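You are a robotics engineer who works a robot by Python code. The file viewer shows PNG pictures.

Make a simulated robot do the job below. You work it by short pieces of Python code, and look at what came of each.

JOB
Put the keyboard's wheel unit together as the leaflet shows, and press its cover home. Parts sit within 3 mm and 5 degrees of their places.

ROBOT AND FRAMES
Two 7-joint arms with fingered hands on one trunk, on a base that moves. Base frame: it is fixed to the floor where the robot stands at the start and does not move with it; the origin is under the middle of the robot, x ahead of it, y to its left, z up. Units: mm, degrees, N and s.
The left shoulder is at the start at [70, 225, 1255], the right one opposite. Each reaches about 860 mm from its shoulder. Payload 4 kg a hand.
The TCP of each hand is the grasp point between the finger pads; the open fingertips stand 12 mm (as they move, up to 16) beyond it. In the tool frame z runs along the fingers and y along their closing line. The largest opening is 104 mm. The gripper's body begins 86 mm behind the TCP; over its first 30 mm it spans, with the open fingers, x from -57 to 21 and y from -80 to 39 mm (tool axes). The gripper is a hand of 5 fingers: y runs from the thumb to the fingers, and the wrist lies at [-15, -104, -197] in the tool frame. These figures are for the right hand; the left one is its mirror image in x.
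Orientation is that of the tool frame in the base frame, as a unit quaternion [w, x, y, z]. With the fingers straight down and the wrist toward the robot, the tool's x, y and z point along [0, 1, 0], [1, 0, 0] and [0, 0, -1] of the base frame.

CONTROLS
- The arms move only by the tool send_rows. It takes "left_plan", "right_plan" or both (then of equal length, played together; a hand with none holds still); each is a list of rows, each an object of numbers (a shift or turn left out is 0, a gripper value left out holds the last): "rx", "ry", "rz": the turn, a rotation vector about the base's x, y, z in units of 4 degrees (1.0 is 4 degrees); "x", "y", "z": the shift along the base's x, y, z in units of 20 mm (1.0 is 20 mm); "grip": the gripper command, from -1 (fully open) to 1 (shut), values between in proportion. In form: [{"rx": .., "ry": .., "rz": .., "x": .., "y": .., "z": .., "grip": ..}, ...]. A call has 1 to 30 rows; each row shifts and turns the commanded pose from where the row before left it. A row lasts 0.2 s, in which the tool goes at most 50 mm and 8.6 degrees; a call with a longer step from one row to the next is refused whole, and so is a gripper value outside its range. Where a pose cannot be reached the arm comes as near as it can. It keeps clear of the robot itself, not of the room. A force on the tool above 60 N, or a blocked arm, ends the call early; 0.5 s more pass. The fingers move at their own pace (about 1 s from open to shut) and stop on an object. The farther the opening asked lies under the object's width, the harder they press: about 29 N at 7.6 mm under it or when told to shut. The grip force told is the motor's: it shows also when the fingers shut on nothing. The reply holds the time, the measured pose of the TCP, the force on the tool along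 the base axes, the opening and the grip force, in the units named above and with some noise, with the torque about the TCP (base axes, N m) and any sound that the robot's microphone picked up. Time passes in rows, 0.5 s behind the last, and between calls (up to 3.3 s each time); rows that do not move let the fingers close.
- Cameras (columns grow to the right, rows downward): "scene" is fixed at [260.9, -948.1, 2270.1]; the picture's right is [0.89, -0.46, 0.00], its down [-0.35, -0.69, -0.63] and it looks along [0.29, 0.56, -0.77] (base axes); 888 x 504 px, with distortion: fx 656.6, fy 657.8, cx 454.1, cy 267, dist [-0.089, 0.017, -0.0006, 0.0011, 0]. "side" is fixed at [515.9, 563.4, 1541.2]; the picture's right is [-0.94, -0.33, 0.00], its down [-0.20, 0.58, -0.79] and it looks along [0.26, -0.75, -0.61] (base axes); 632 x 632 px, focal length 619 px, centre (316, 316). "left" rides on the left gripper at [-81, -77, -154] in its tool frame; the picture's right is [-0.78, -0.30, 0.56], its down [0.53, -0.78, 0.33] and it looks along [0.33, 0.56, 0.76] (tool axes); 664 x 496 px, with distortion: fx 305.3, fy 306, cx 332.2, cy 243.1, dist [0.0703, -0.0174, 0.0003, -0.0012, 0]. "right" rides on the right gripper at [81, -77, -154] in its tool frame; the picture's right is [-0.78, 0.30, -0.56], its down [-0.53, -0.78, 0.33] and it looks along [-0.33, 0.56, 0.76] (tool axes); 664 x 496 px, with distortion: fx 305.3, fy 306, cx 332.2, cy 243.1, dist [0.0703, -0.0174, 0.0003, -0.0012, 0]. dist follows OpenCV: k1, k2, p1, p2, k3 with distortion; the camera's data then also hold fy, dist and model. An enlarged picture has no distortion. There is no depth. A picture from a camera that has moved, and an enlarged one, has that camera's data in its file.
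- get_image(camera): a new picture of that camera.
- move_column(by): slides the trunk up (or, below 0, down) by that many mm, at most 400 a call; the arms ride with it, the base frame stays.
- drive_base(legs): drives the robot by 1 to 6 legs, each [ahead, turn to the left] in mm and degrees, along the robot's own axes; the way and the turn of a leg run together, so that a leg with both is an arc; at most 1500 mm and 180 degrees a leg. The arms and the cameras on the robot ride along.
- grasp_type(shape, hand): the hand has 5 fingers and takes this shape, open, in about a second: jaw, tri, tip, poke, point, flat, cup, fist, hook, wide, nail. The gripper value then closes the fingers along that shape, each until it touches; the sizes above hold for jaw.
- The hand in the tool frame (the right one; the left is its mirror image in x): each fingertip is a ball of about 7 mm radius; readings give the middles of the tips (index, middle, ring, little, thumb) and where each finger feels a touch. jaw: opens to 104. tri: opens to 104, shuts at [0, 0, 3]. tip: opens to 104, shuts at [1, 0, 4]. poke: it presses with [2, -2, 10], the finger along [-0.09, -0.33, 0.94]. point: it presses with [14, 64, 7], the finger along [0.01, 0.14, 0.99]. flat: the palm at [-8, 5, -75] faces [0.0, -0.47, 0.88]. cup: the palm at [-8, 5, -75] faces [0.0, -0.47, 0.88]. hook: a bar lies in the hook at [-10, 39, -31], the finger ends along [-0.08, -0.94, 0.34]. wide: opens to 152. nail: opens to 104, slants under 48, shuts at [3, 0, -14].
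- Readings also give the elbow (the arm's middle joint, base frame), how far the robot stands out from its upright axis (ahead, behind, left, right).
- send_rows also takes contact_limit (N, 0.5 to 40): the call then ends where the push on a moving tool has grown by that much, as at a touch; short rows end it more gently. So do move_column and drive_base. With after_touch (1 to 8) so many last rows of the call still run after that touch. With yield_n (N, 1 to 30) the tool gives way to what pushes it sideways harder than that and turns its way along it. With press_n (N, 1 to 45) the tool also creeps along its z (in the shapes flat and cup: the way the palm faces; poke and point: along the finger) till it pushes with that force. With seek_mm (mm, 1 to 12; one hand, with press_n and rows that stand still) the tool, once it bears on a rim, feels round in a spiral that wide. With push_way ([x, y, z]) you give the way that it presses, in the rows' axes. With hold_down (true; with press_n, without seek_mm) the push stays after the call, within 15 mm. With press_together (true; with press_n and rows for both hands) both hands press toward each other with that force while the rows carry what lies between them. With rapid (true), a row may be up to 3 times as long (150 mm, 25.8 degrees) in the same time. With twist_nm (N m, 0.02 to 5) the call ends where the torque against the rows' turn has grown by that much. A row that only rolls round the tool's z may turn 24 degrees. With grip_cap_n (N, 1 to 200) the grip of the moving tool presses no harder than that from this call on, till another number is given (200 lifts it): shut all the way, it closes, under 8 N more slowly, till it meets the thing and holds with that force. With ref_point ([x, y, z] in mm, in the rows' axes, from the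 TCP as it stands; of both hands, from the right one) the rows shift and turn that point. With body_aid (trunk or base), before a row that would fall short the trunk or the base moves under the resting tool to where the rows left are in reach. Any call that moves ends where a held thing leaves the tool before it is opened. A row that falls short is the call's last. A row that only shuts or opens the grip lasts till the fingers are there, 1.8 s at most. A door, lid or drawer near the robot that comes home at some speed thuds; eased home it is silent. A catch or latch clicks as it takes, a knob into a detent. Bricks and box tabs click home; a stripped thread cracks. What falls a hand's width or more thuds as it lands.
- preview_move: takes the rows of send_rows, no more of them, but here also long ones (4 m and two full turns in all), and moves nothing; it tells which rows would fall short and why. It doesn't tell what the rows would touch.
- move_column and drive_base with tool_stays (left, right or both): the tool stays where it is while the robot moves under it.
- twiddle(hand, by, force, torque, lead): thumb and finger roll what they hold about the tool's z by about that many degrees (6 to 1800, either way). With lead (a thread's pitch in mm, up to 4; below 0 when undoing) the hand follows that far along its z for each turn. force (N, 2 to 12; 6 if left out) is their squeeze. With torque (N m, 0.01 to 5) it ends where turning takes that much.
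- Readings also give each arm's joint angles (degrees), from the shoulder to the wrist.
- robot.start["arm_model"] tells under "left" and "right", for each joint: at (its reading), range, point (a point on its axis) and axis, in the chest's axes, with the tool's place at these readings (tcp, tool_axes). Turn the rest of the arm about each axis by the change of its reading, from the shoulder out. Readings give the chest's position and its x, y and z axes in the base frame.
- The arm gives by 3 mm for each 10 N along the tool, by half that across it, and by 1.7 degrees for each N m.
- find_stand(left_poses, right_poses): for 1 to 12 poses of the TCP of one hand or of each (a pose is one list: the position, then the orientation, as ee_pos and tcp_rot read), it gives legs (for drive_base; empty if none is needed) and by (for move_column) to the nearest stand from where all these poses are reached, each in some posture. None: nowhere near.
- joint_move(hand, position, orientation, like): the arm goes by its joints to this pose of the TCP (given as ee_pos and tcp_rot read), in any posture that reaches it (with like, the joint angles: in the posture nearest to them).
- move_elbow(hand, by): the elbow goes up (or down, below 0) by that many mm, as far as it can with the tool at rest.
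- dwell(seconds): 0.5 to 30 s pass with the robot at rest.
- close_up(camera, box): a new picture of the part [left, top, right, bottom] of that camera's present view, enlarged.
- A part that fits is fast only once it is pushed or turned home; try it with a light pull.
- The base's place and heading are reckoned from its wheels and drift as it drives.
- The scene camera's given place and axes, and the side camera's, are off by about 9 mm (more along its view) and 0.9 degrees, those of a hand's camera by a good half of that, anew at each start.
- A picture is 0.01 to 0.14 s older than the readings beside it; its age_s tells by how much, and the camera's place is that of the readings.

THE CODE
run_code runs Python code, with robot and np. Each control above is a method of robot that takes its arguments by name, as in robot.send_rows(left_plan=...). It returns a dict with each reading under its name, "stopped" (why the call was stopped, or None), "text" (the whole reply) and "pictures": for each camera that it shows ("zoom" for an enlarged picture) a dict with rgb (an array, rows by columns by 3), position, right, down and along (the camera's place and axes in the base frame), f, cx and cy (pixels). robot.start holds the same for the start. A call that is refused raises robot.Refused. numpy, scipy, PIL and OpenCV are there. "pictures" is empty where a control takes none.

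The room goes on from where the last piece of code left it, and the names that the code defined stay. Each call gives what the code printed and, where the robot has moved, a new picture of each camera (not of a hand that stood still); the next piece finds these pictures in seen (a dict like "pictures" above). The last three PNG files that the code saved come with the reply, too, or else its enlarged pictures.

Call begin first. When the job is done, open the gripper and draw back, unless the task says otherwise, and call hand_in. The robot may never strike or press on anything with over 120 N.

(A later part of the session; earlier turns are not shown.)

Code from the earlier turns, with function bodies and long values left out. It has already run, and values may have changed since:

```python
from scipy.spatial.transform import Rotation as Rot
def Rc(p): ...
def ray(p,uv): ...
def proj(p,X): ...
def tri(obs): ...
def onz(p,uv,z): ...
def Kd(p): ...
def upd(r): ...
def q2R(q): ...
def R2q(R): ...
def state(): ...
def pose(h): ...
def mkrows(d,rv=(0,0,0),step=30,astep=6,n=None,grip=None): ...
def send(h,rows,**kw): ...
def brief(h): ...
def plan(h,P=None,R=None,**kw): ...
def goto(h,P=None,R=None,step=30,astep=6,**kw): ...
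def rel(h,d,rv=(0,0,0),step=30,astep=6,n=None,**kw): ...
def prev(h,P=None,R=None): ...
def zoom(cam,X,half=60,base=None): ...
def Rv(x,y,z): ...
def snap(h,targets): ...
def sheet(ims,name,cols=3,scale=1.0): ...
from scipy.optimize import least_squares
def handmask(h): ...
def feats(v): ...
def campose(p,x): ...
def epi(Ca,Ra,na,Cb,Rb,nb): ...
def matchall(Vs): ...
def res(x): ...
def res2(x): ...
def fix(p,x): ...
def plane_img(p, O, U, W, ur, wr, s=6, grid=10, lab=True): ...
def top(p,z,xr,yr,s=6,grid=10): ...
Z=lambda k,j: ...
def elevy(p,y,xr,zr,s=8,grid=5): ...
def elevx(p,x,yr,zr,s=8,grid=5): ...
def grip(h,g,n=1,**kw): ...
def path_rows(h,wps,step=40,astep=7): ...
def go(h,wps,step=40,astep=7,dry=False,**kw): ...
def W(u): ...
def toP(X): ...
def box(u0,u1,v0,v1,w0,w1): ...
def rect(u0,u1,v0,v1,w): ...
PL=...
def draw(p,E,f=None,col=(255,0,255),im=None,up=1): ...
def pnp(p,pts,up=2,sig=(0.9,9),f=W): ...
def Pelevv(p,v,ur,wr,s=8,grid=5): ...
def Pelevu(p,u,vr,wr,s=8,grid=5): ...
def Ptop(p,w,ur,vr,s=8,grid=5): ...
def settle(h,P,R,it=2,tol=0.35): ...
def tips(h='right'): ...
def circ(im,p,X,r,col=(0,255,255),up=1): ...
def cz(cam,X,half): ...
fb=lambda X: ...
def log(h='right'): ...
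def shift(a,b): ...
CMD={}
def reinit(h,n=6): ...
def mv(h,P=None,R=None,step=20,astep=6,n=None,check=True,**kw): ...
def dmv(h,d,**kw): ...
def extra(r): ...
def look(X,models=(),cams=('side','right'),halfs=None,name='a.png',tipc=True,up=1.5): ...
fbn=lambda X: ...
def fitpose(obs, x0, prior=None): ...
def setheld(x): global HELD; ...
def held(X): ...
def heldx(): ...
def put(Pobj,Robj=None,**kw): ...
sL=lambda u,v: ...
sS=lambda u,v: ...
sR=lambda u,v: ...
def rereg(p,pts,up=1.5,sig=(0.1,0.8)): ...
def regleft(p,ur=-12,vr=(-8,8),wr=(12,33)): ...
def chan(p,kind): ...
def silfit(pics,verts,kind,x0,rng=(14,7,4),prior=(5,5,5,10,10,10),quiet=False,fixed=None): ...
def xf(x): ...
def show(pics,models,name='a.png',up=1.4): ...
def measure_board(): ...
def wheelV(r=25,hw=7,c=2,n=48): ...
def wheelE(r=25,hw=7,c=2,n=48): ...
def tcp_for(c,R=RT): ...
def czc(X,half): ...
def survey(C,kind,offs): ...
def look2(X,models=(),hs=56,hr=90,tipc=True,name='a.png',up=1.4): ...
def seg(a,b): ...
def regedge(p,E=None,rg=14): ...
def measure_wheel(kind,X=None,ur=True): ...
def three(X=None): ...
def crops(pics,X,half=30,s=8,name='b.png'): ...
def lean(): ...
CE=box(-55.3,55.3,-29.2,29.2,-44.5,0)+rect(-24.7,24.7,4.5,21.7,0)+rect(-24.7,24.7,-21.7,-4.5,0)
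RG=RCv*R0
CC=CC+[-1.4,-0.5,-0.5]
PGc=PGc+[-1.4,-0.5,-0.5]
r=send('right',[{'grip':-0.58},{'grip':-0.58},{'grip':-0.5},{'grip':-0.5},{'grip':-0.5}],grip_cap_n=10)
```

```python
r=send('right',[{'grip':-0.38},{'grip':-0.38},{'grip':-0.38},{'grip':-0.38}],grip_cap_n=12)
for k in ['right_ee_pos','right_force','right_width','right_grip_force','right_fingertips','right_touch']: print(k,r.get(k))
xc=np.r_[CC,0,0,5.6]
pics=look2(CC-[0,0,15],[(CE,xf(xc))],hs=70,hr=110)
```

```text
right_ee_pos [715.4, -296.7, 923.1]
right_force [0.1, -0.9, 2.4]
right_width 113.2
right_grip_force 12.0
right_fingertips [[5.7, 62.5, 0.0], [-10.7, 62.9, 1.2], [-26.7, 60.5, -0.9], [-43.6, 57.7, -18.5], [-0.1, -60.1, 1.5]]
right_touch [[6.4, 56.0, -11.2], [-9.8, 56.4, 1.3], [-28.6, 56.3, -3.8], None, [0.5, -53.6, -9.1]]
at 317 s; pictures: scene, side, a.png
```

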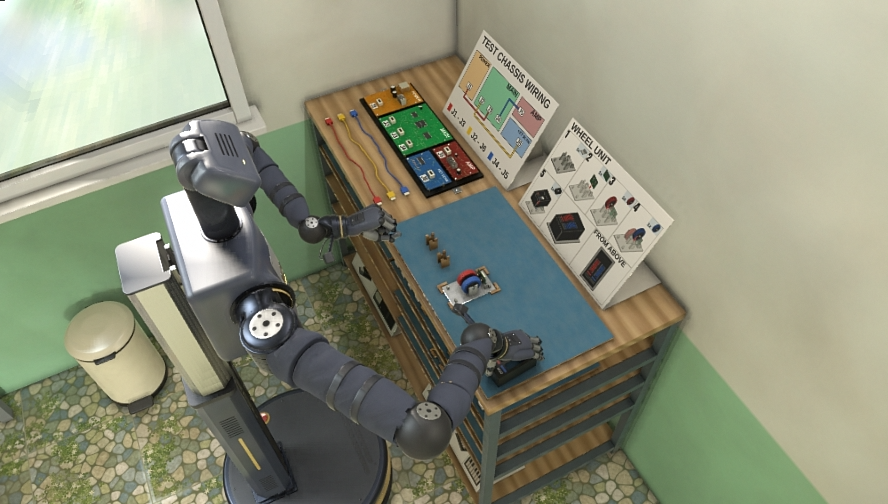

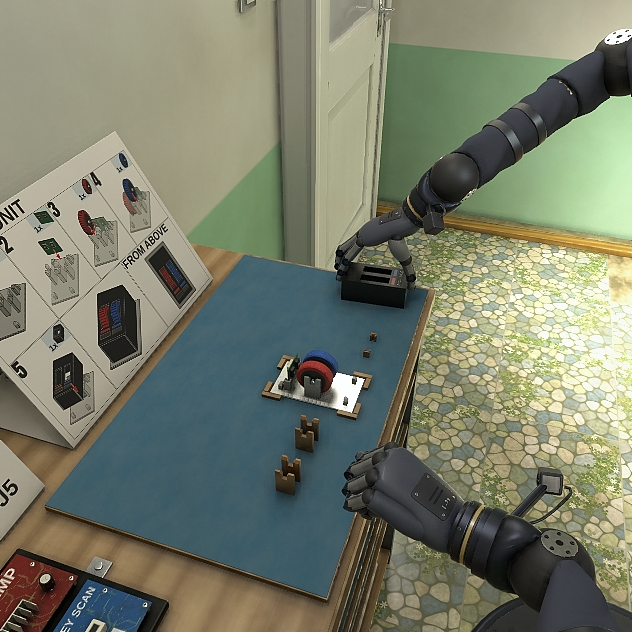

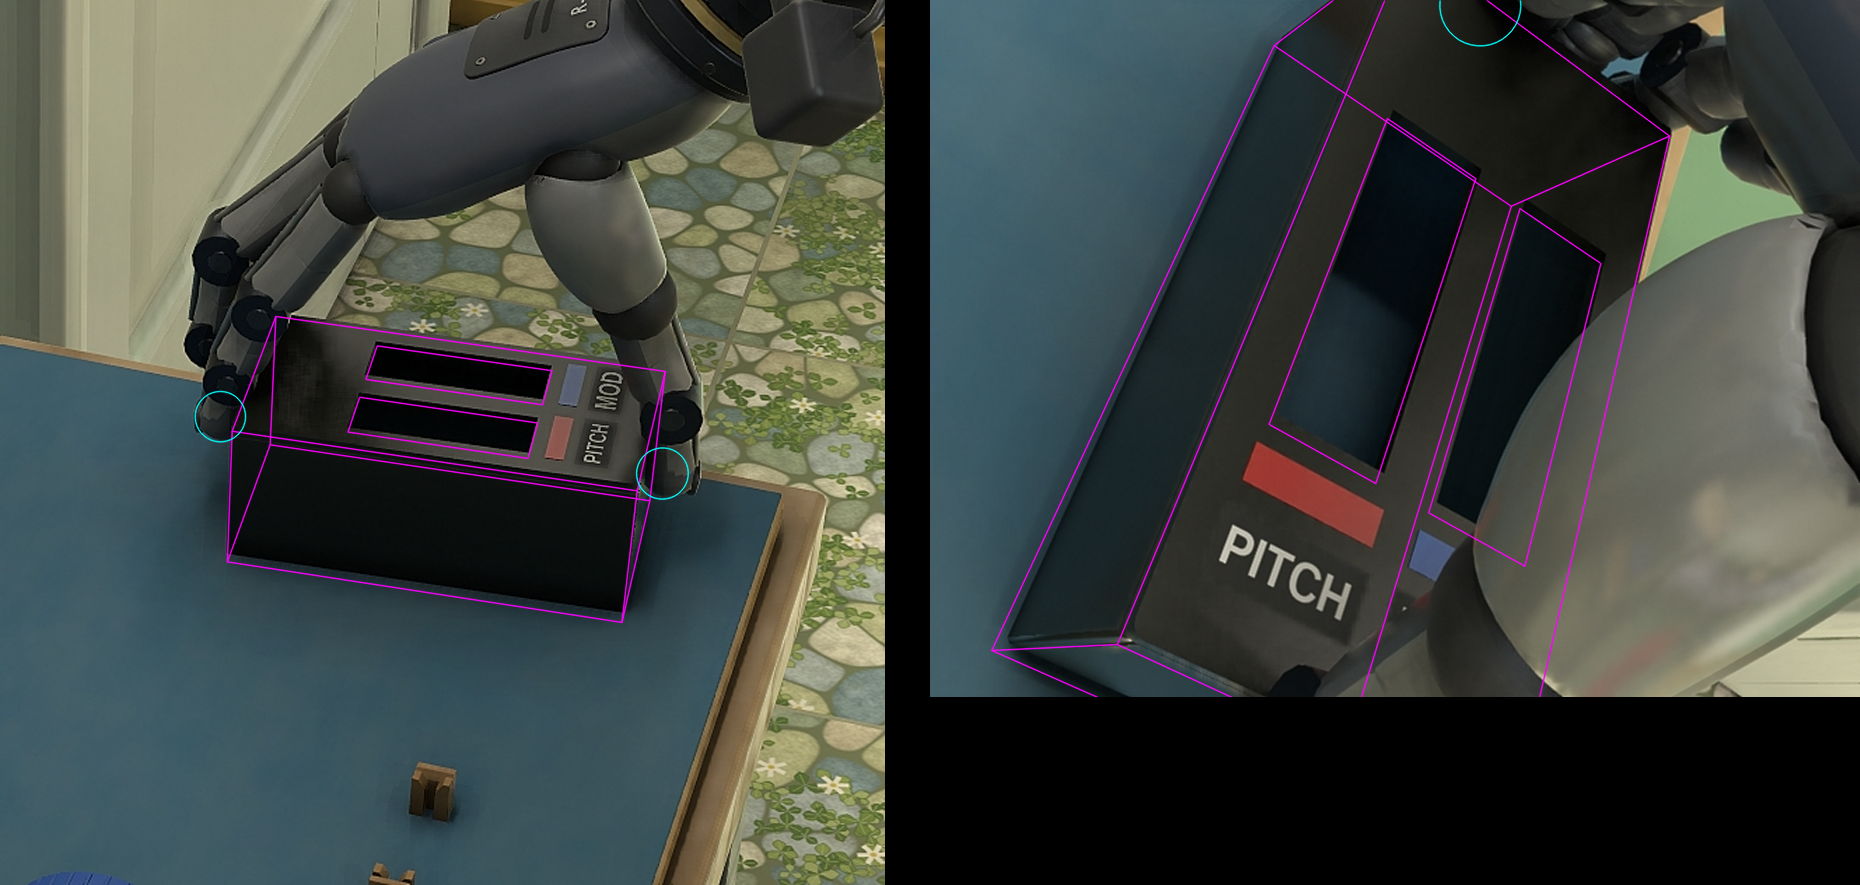

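```python
setheld(np.r_[CC+[1.2,0,0],0,0,5.6])
r=dmv('right',[0,0,8],step=4); extra(r)
r=dmv('right',[0,0,22],step=8)
for k in ['right_ee_pos','right_force','right_width','right_grip_force','right_fingertips','right_touch']: print(k,r.get(k))
pics=look2(held([0,0,-15]),[(CE,held)],hs=70,hr=110)
```

```text
cmd [ 714.91 -294.89  931.5 ] read-cmd [-0.11 -1.11 -1.2 ] [-0.08  0.08  0.24] F [-0.1, -0.5, -0.6] w 112.7 gf 11.5
['right_touch: [[7.1, 55.8, -10.0], [-10.6, 55.8, 2.1], [-28.3, 56.1, -3.5], -, [1.4, -53.8, -8.6]]']
cmd [ 714.91 -294.89  953.5 ] read-cmd [-0.31 -1.51 -0.7 ] [-0.08 -0.08  0.24] F [0.2, 0.5, -0.3] w 112.0 gf 12.3
right_ee_pos [714.6, -296.4, 952.8]
right_force [0.2, 0.5, -0.3]
right_width 112.0
right_grip_force 12.3
right_fingertips [[6.3, 63.5, 0.6], [-10.7, 62.9, 1.2], [-27.2, 61.8, -1.3], [-43.6, 57.7, -18.5], [0.0, -58.9, 0.8]]
right_touch [[5.8, 56.0, -10.2], [-11.5, 55.6, 0.9], [-26.6, 55.8, -4.0], None, [0.9, -54.1, -8.1]]
at 319 s; pictures: scene, right, side, a.png
```

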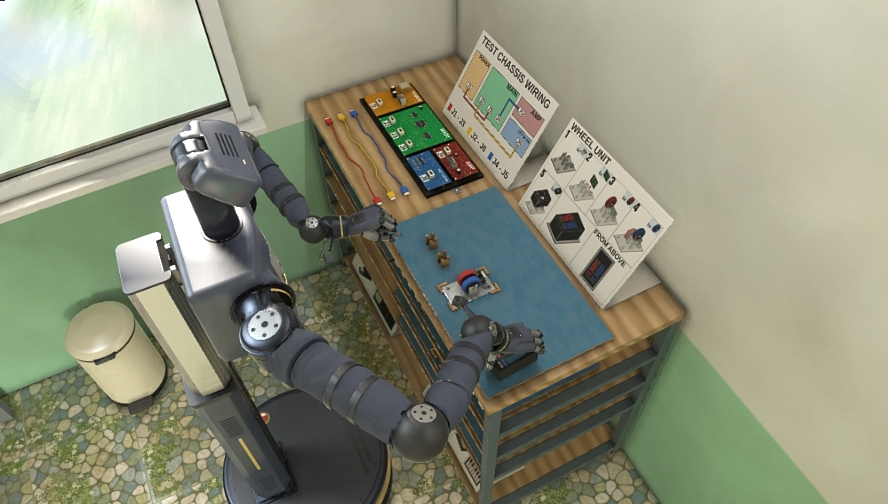

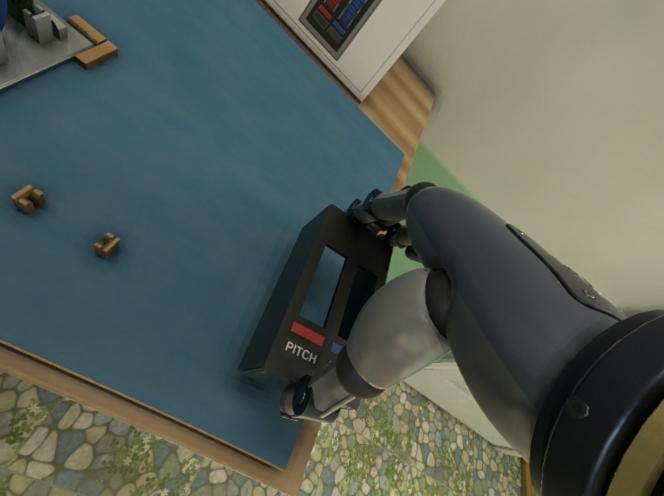

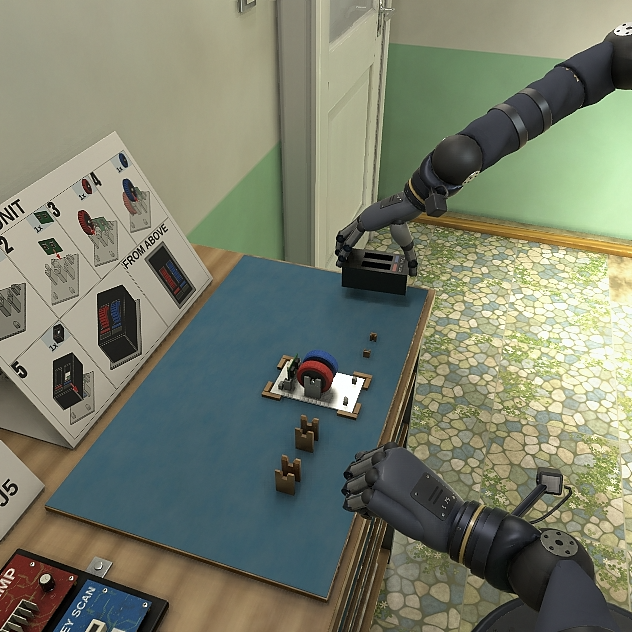

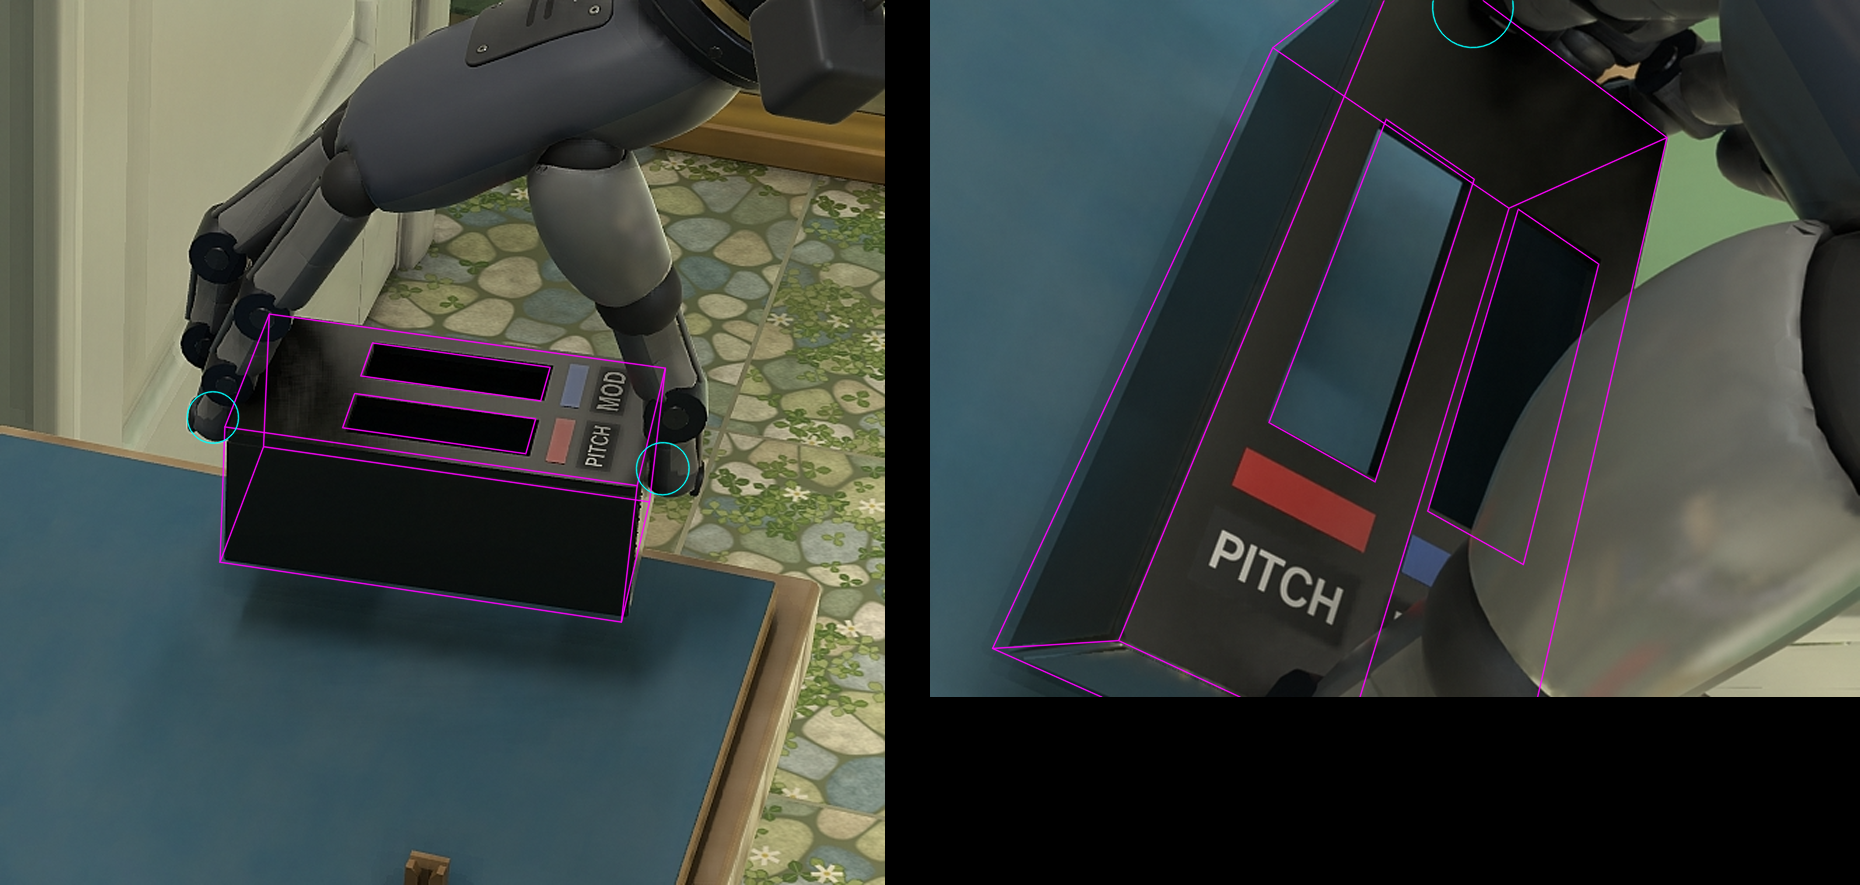

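```python
r=dmv('right',[0,0,50],step=12)
r=put(W([0,-110,120]),step=15,astep=1)
r=put(W([0,0,118]),step=15)
for k in ['right_ee_pos','right_force','right_width','right_grip_force','right_fingertips','right_touch','right_joint angles']: print(k,r.get(k))
X=W([0,0,60])
ps=regedge(cz('side',X,70),rg=4); pl=regedge(cz('left',X,100),rg=22); pr=czc(held([0,0,-25]),110)
show([ps,pl,pr],[(CE,held),(PL,W)])
```

```text
cmd [ 714.91 -294.89 1003.5 ] read-cmd [ 1.29 -1.81 -0.3 ] [-0.08 -0.08  0.24] F [0.5, 0.0, -0.4] w 102.0 gf 7.0
cmd [ 734.16 -153.48 1003.7 ] read-cmd [ 0.74 -0.22 -0.5 ] [-0.4  -0.08  0.52] F [0.2, 0.7, -0.3] w 110.1 gf 12.0
cmd [ 732.05  -43.5  1001.7 ] read-cmd [-0.45 -0.8  -1.  ] [-0.32 -0.    0.52] F [0.5, 0.1, 0.4] w 110.6 gf 11.6
right_ee_pos [731.6, -44.3, 1000.7]
right_force [0.5, 0.1, 0.4]
right_width 110.6
right_grip_force 11.6
right_fingertips [[6.8, 61.8, 0.7], [-11.2, 61.2, 1.9], [-26.4, 61.4, 0.3], [-42.2, 54.3, -16.7], [1.3, -60.5, 1.3]]
right_touch [[6.7, 56.6, -6.6], [-10.8, 55.5, 2.3], [-28.4, 54.8, -4.6], None, [0.8, -53.5, -8.2]]
right_joint angles [100.6, 24.1, -112.0, 104.9, -124.4, 66.8, -88.9]
reg px [ 0.03 -1.    0.  ] mm [-0.31 -0.11  0.  ]
reg px [ 0.03 -1.5  -6.5 ] mm [-0.21  0.7  -1.65]
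at 325 s; pictures: scene, right, side, a.png
```

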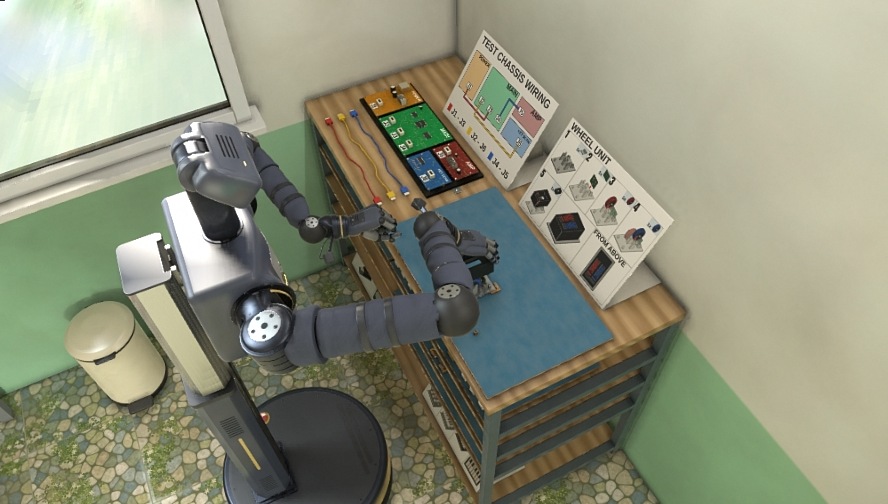

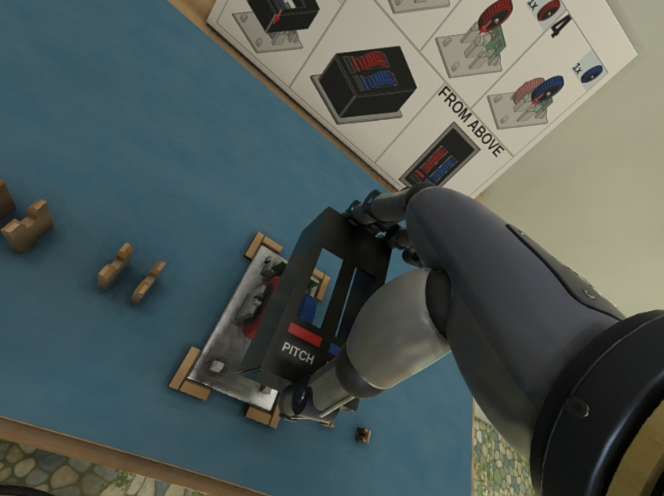

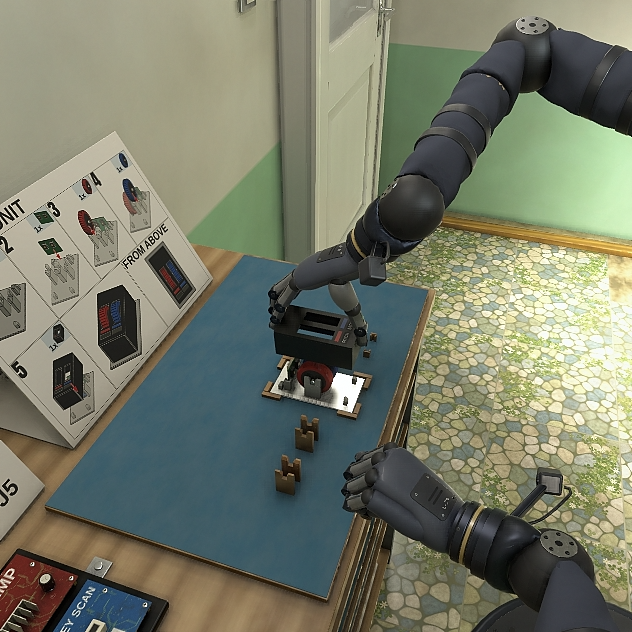

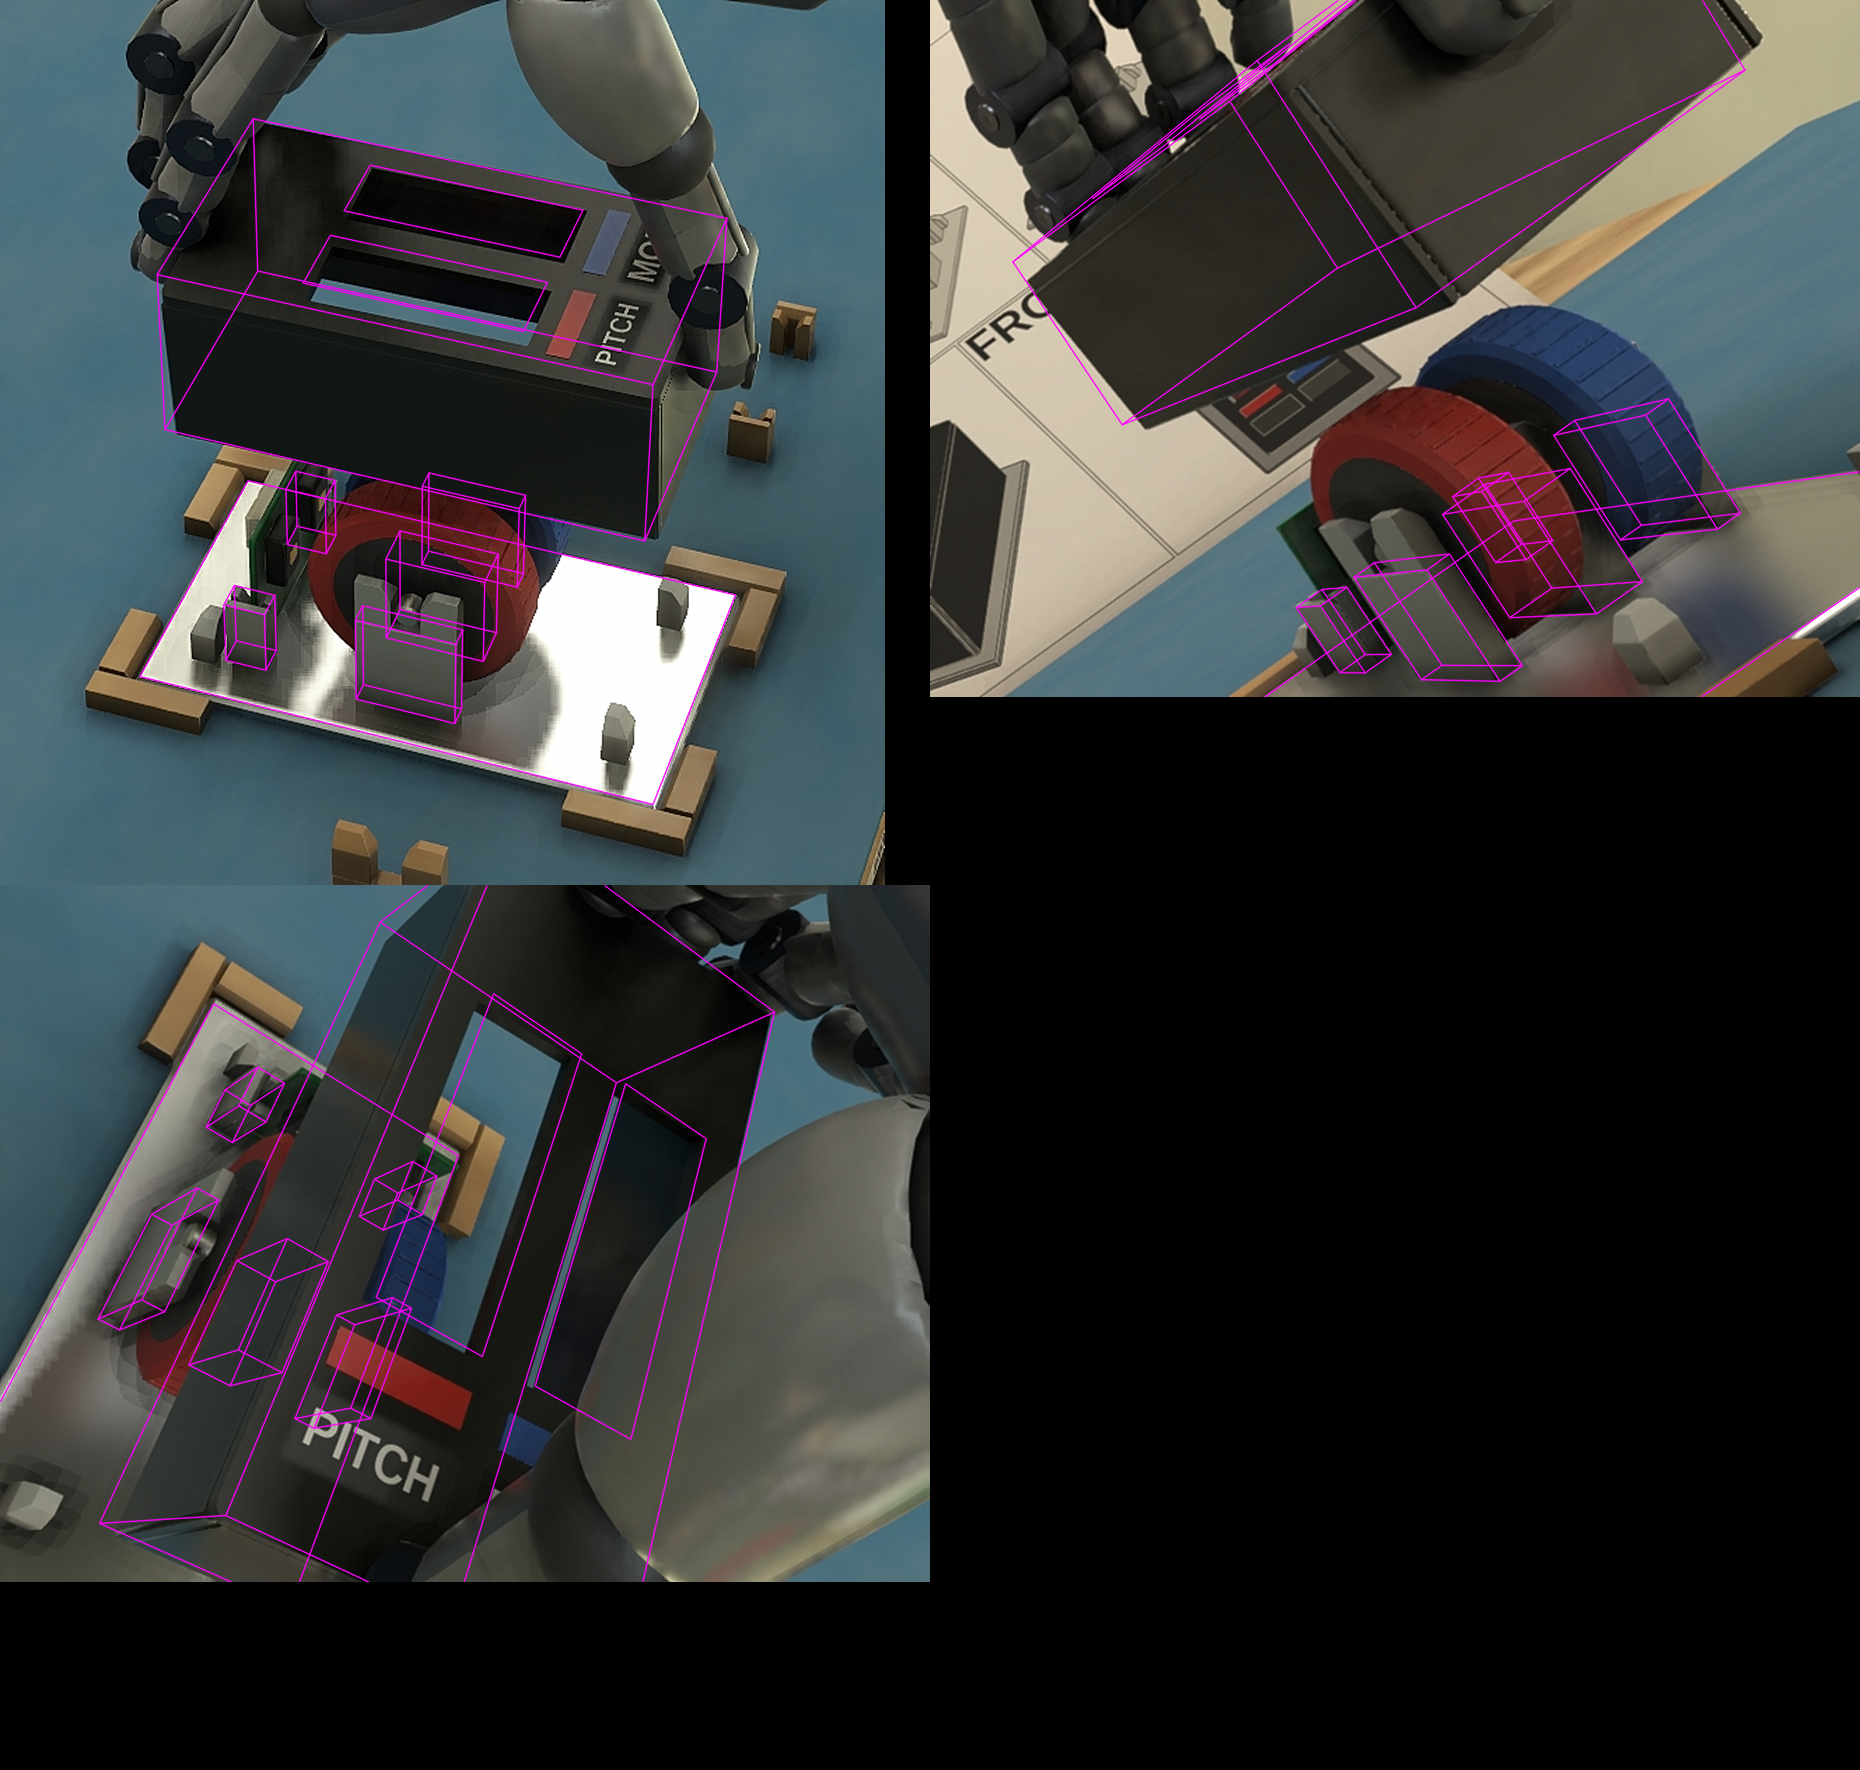

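```python
r=upd(robot.dwell(seconds=2.0))
for k in ['right_ee_pos','right_force','right_width','right_grip_force','right_fingertips','right_touch']: print(k,r.get(k))
ps2=regedge(cz('side',X,70),rg=4); pl2=regedge(cz('left',W([0,0,70]),120),rg=22); pr2=czc(held([0,0,-25]),110)
show([ps2,pl2,pr2,pr],[])
print(np.round(np.array(CE),1).tolist())
```

```text
right_ee_pos [731.7, -45.5, 1000.9]
right_force [-0.2, -0.2, -0.3]
right_width 110.7
right_grip_force 12.0
right_fingertips [[5.9, 61.4, 0.7], [-11.2, 61.2, 1.9], [-27.0, 59.4, -0.6], [-43.6, 53.7, -17.2], [1.2, -61.4, 1.9]]
right_touch [[6.5, 55.0, -6.4], [-10.9, 55.6, 1.6], [-27.8, 55.2, -4.6], None, [0.9, -54.8, -8.5]]
reg px [ 0.03 -1.5  -0.75] mm [-0.51 -0.02 -0.19]
reg px [ 0.04 -1.5  -5.5 ] mm [-0.21  0.65 -1.7 ]
[[[-55.3, -29.2, -44.5], [55.3, -29.2, -44.5]], [[-55.3, -29.2, -44.5], [-55.3, 29.2, -44.5]], [[-55.3, -29.2, -44.5], [-55.3, -29.2, 0.0]], [[-55.3, -29.2, 0.0], [55.3, -29.2, 0.0]], [[-55.3, -29.2, 0.0], [-55.3, 29.2, 0.0]], [[-55.3, 29.2, -44.5], [-55.3, 29.2, 0.0]], [[-55.3, 29.2, -44.5], [55.3, 29.2, -44.5]], [[55.3, -29.2, -44.5], [55.3, 29.2, -44.5]], [[55.3, -29.2, -44.5], [55.3, -29.2, 0.0]], [[-55.3, 29.2, 0.0], [55.3, 29.2, 0.0]], [[55.3, -29.2, 0.0], [55.3, 29.2, 0.0]], [[55.3, 29.2, -44.5], [55.3, 29.2, 0.0]], [[-24.7, 4.5, 0.0], [24.7, 4.5, 0.0]], [[24.7, 4.5, 0.0], [24.7, 21.7, 0.0]], [[24.7, 21.7, 0.0], [-24.7, 21.7, 0.0]], [[-24.7, 21.7, 0.0], [-24.7, 4.5, 0.0]], [[-24.7, -21.7, 0.0], [24.7, -21.7, 0.0]], [[24.7, -21.7, 0.0], [24.7, -4.5, 0.0]], [[24.7, -4.5, 0.0], [-24.7, -4.5, 0.0]], [[-24.7, -4.5, 0.0], [-24.7, -21.7, 0.0]]]
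at 327 s; pictures: scene, side, a.png
```

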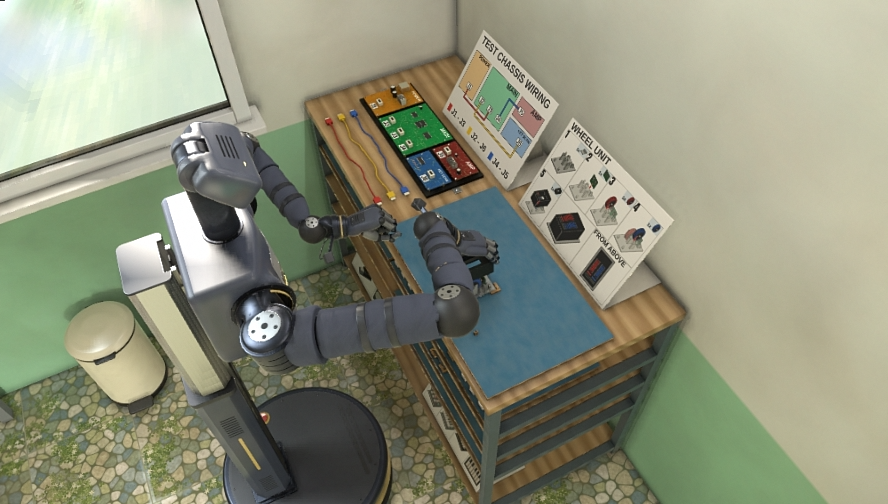

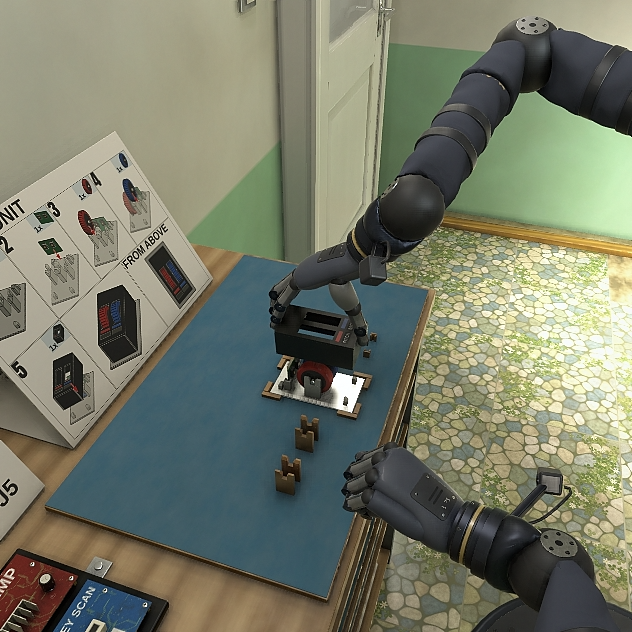

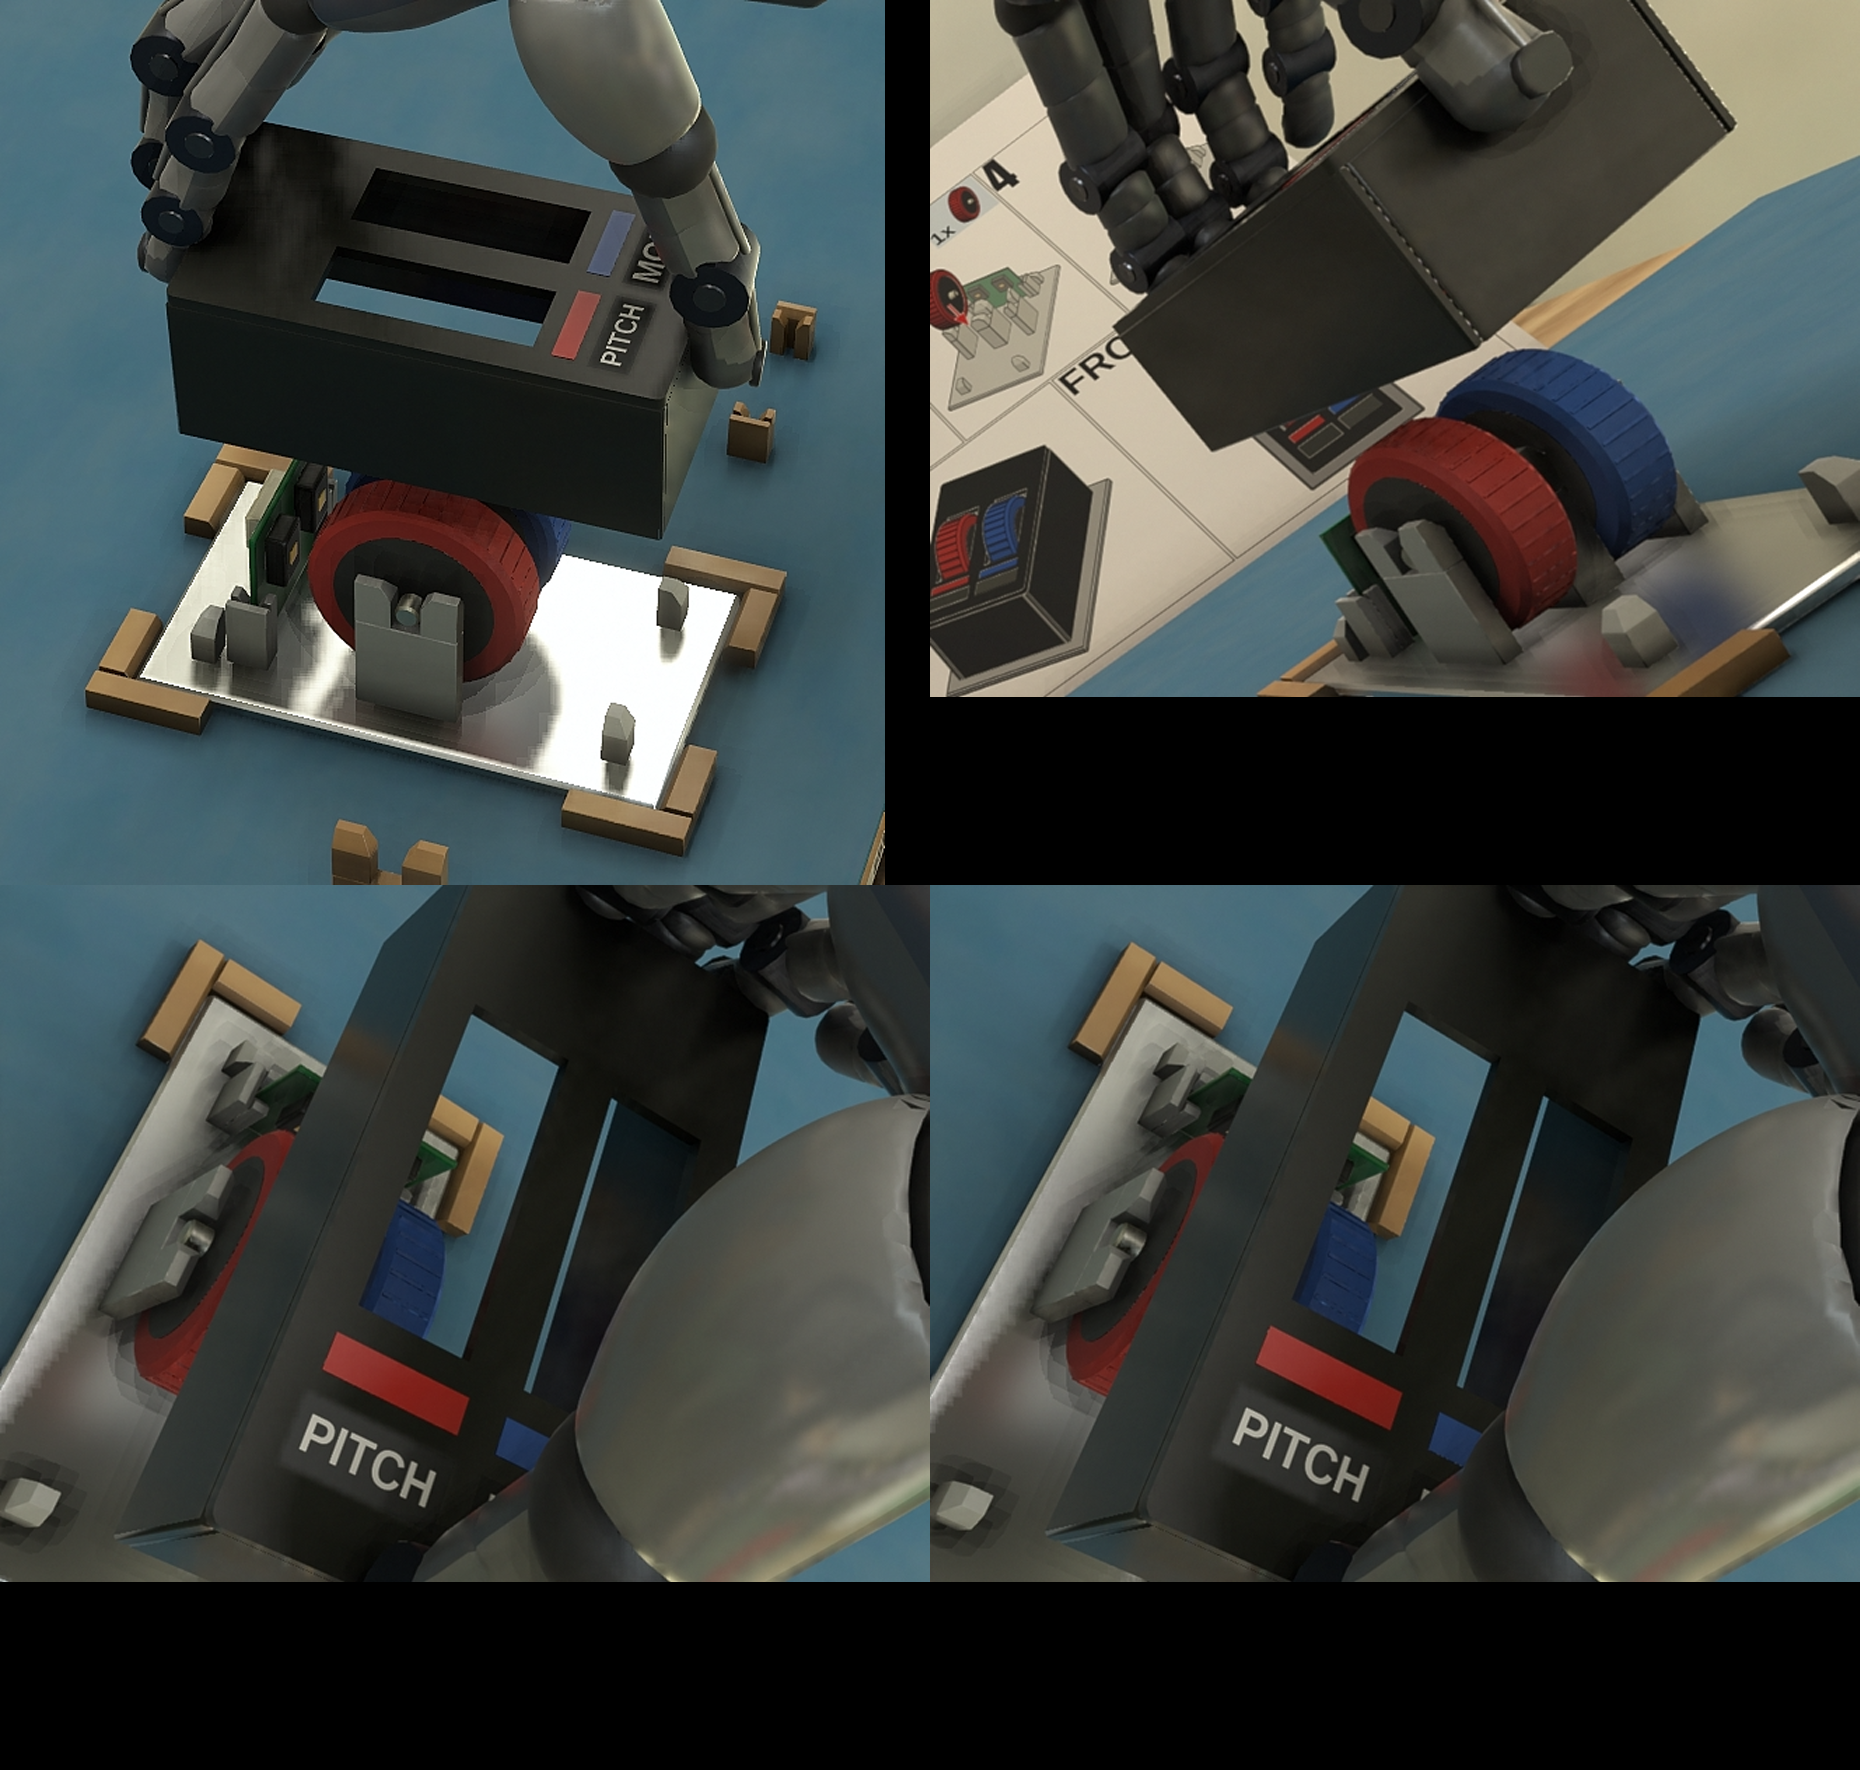

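```python
a,b,H=55.3,29.2,44.5
obs=[(ps2,(a,b,0),(167,296),1.4),(ps2,(a,b,-H),(179,432),1.4),(ps2,(-a,b,0),(666,398),1.4),(ps2,(-a,b,-H),(661,538),1.4),
(ps2,(24.7,21.7,0),(313,300),1.4),(ps2,(24.7,4.5,0),(338,246),1.4),(ps2,(-24.7,4.5,0),(557,292),1.4),(ps2,(-24.7,21.7,0),(533,347),1.4),
(ps2,(24.7,-4.5,0),(351,219),1.4),(ps2,(24.7,-21.7,0),(378,169),1.4),(ps2,(-24.7,-21.7,0),(590,210),1.4),(ps2,(-24.7,-4.5,0),(568,262),1.4),
(pl2,(a,b,0),(183,326),1.4),(pl2,(a,b,-H),(283,451),1.4),(pl2,(-a,b,-H),(551,345),1.4),(pl2,(-a,-b,-H),(806,127),1.4),
(pr2,(a,b,-H),(384,57),1.4),(pr2,(-a,b,-H),(114,652),1.4),(pr2,(24.7,21.7,0),(476,120),1.4),(pr2,(24.7,4.5,0),(569,175),1.4),(pr2,(-24.7,4.5,0),(470,476),1.4),(pr2,(-24.7,21.7,0),(359,419),1.4),(pr2,(a,-b,0),(770,127),1.4)]
x=fitpose(obs,heldx()); print(toP(x[:3]))
# also free the dimensions
def rs(y):
    R=Rot.from_rotvec(np.radians(y[3:6])); out=[]
    for p,m,uv,up in obs:
        m=np.array(m,float)
        if abs(m[0])>50: m=np.array([np.sign(m[0])*y[6],np.sign(m[1])*y[7],-y[8] if m[2]<0 else 0])
        out.append(proj(p,R.apply(m)+y[:3])[0]-((np.array(uv,float)+0.5)/up-0.5))
    return np.concatenate(out)
s=least_squares(rs,np.r_[x,a,b,H],loss='soft_l1'); print(s.x,np.round(s.fun.reshape(-1,2),1).tolist())
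show([ps2,pl2,pr2],[(CE,xf(x))])
```

```text
pose [ 731.22  -46.54 1010.21   -5.41   -0.19    1.92] res [[-1.5, -1.9], [-0.1, 1.8], [-2.8, 1.1], [-1.9, 2.4], [-1.6, -1.3], [-1.0, -1.1], [-1.7, -1.6], [-1.0, -1.5], [-0.9, -1.5], [-2.5, -2.6], [-1.1, -0.9], [-1.2, -0.3], [-4.0, -0.7], [-0.8, 1.2], [-0.9, 4.4], [1.6, -0.7], [-3.0, 4.6], [-0.1, 10.8], [-2.0, 4.5], [-1.2, 4.1], [0.1, 7.9], [-0.8, 9.6], [2.0, 0.6]]
[ -1.78   0.09 116.21]
[ 731.26  -46.74 1009.76   -4.97    0.1     1.68   55.72   28.62   43.73] [[-2.0, -3.2], [-0.5, -0.3], [-1.4, -0.0], [-0.1, 0.5], [-1.6, -1.0], [-0.8, -0.4], [-1.8, -1.0], [-1.3, -1.3], [-0.6, -0.6], [-2.0, -1.3], [-0.9, 0.2], [-1.1, 0.4], [-1.7, -0.9], [-0.3, -0.3], [-1.0, 0.9], [0.1, -0.4], [-0.2, 4.4], [0.6, 13.6], [-1.8, 5.4], [-1.5, 5.3], [-0.3, 8.0], [-0.7, 9.3], [-1.0, 0.5]]
at 327 s; pictures: a.png
```

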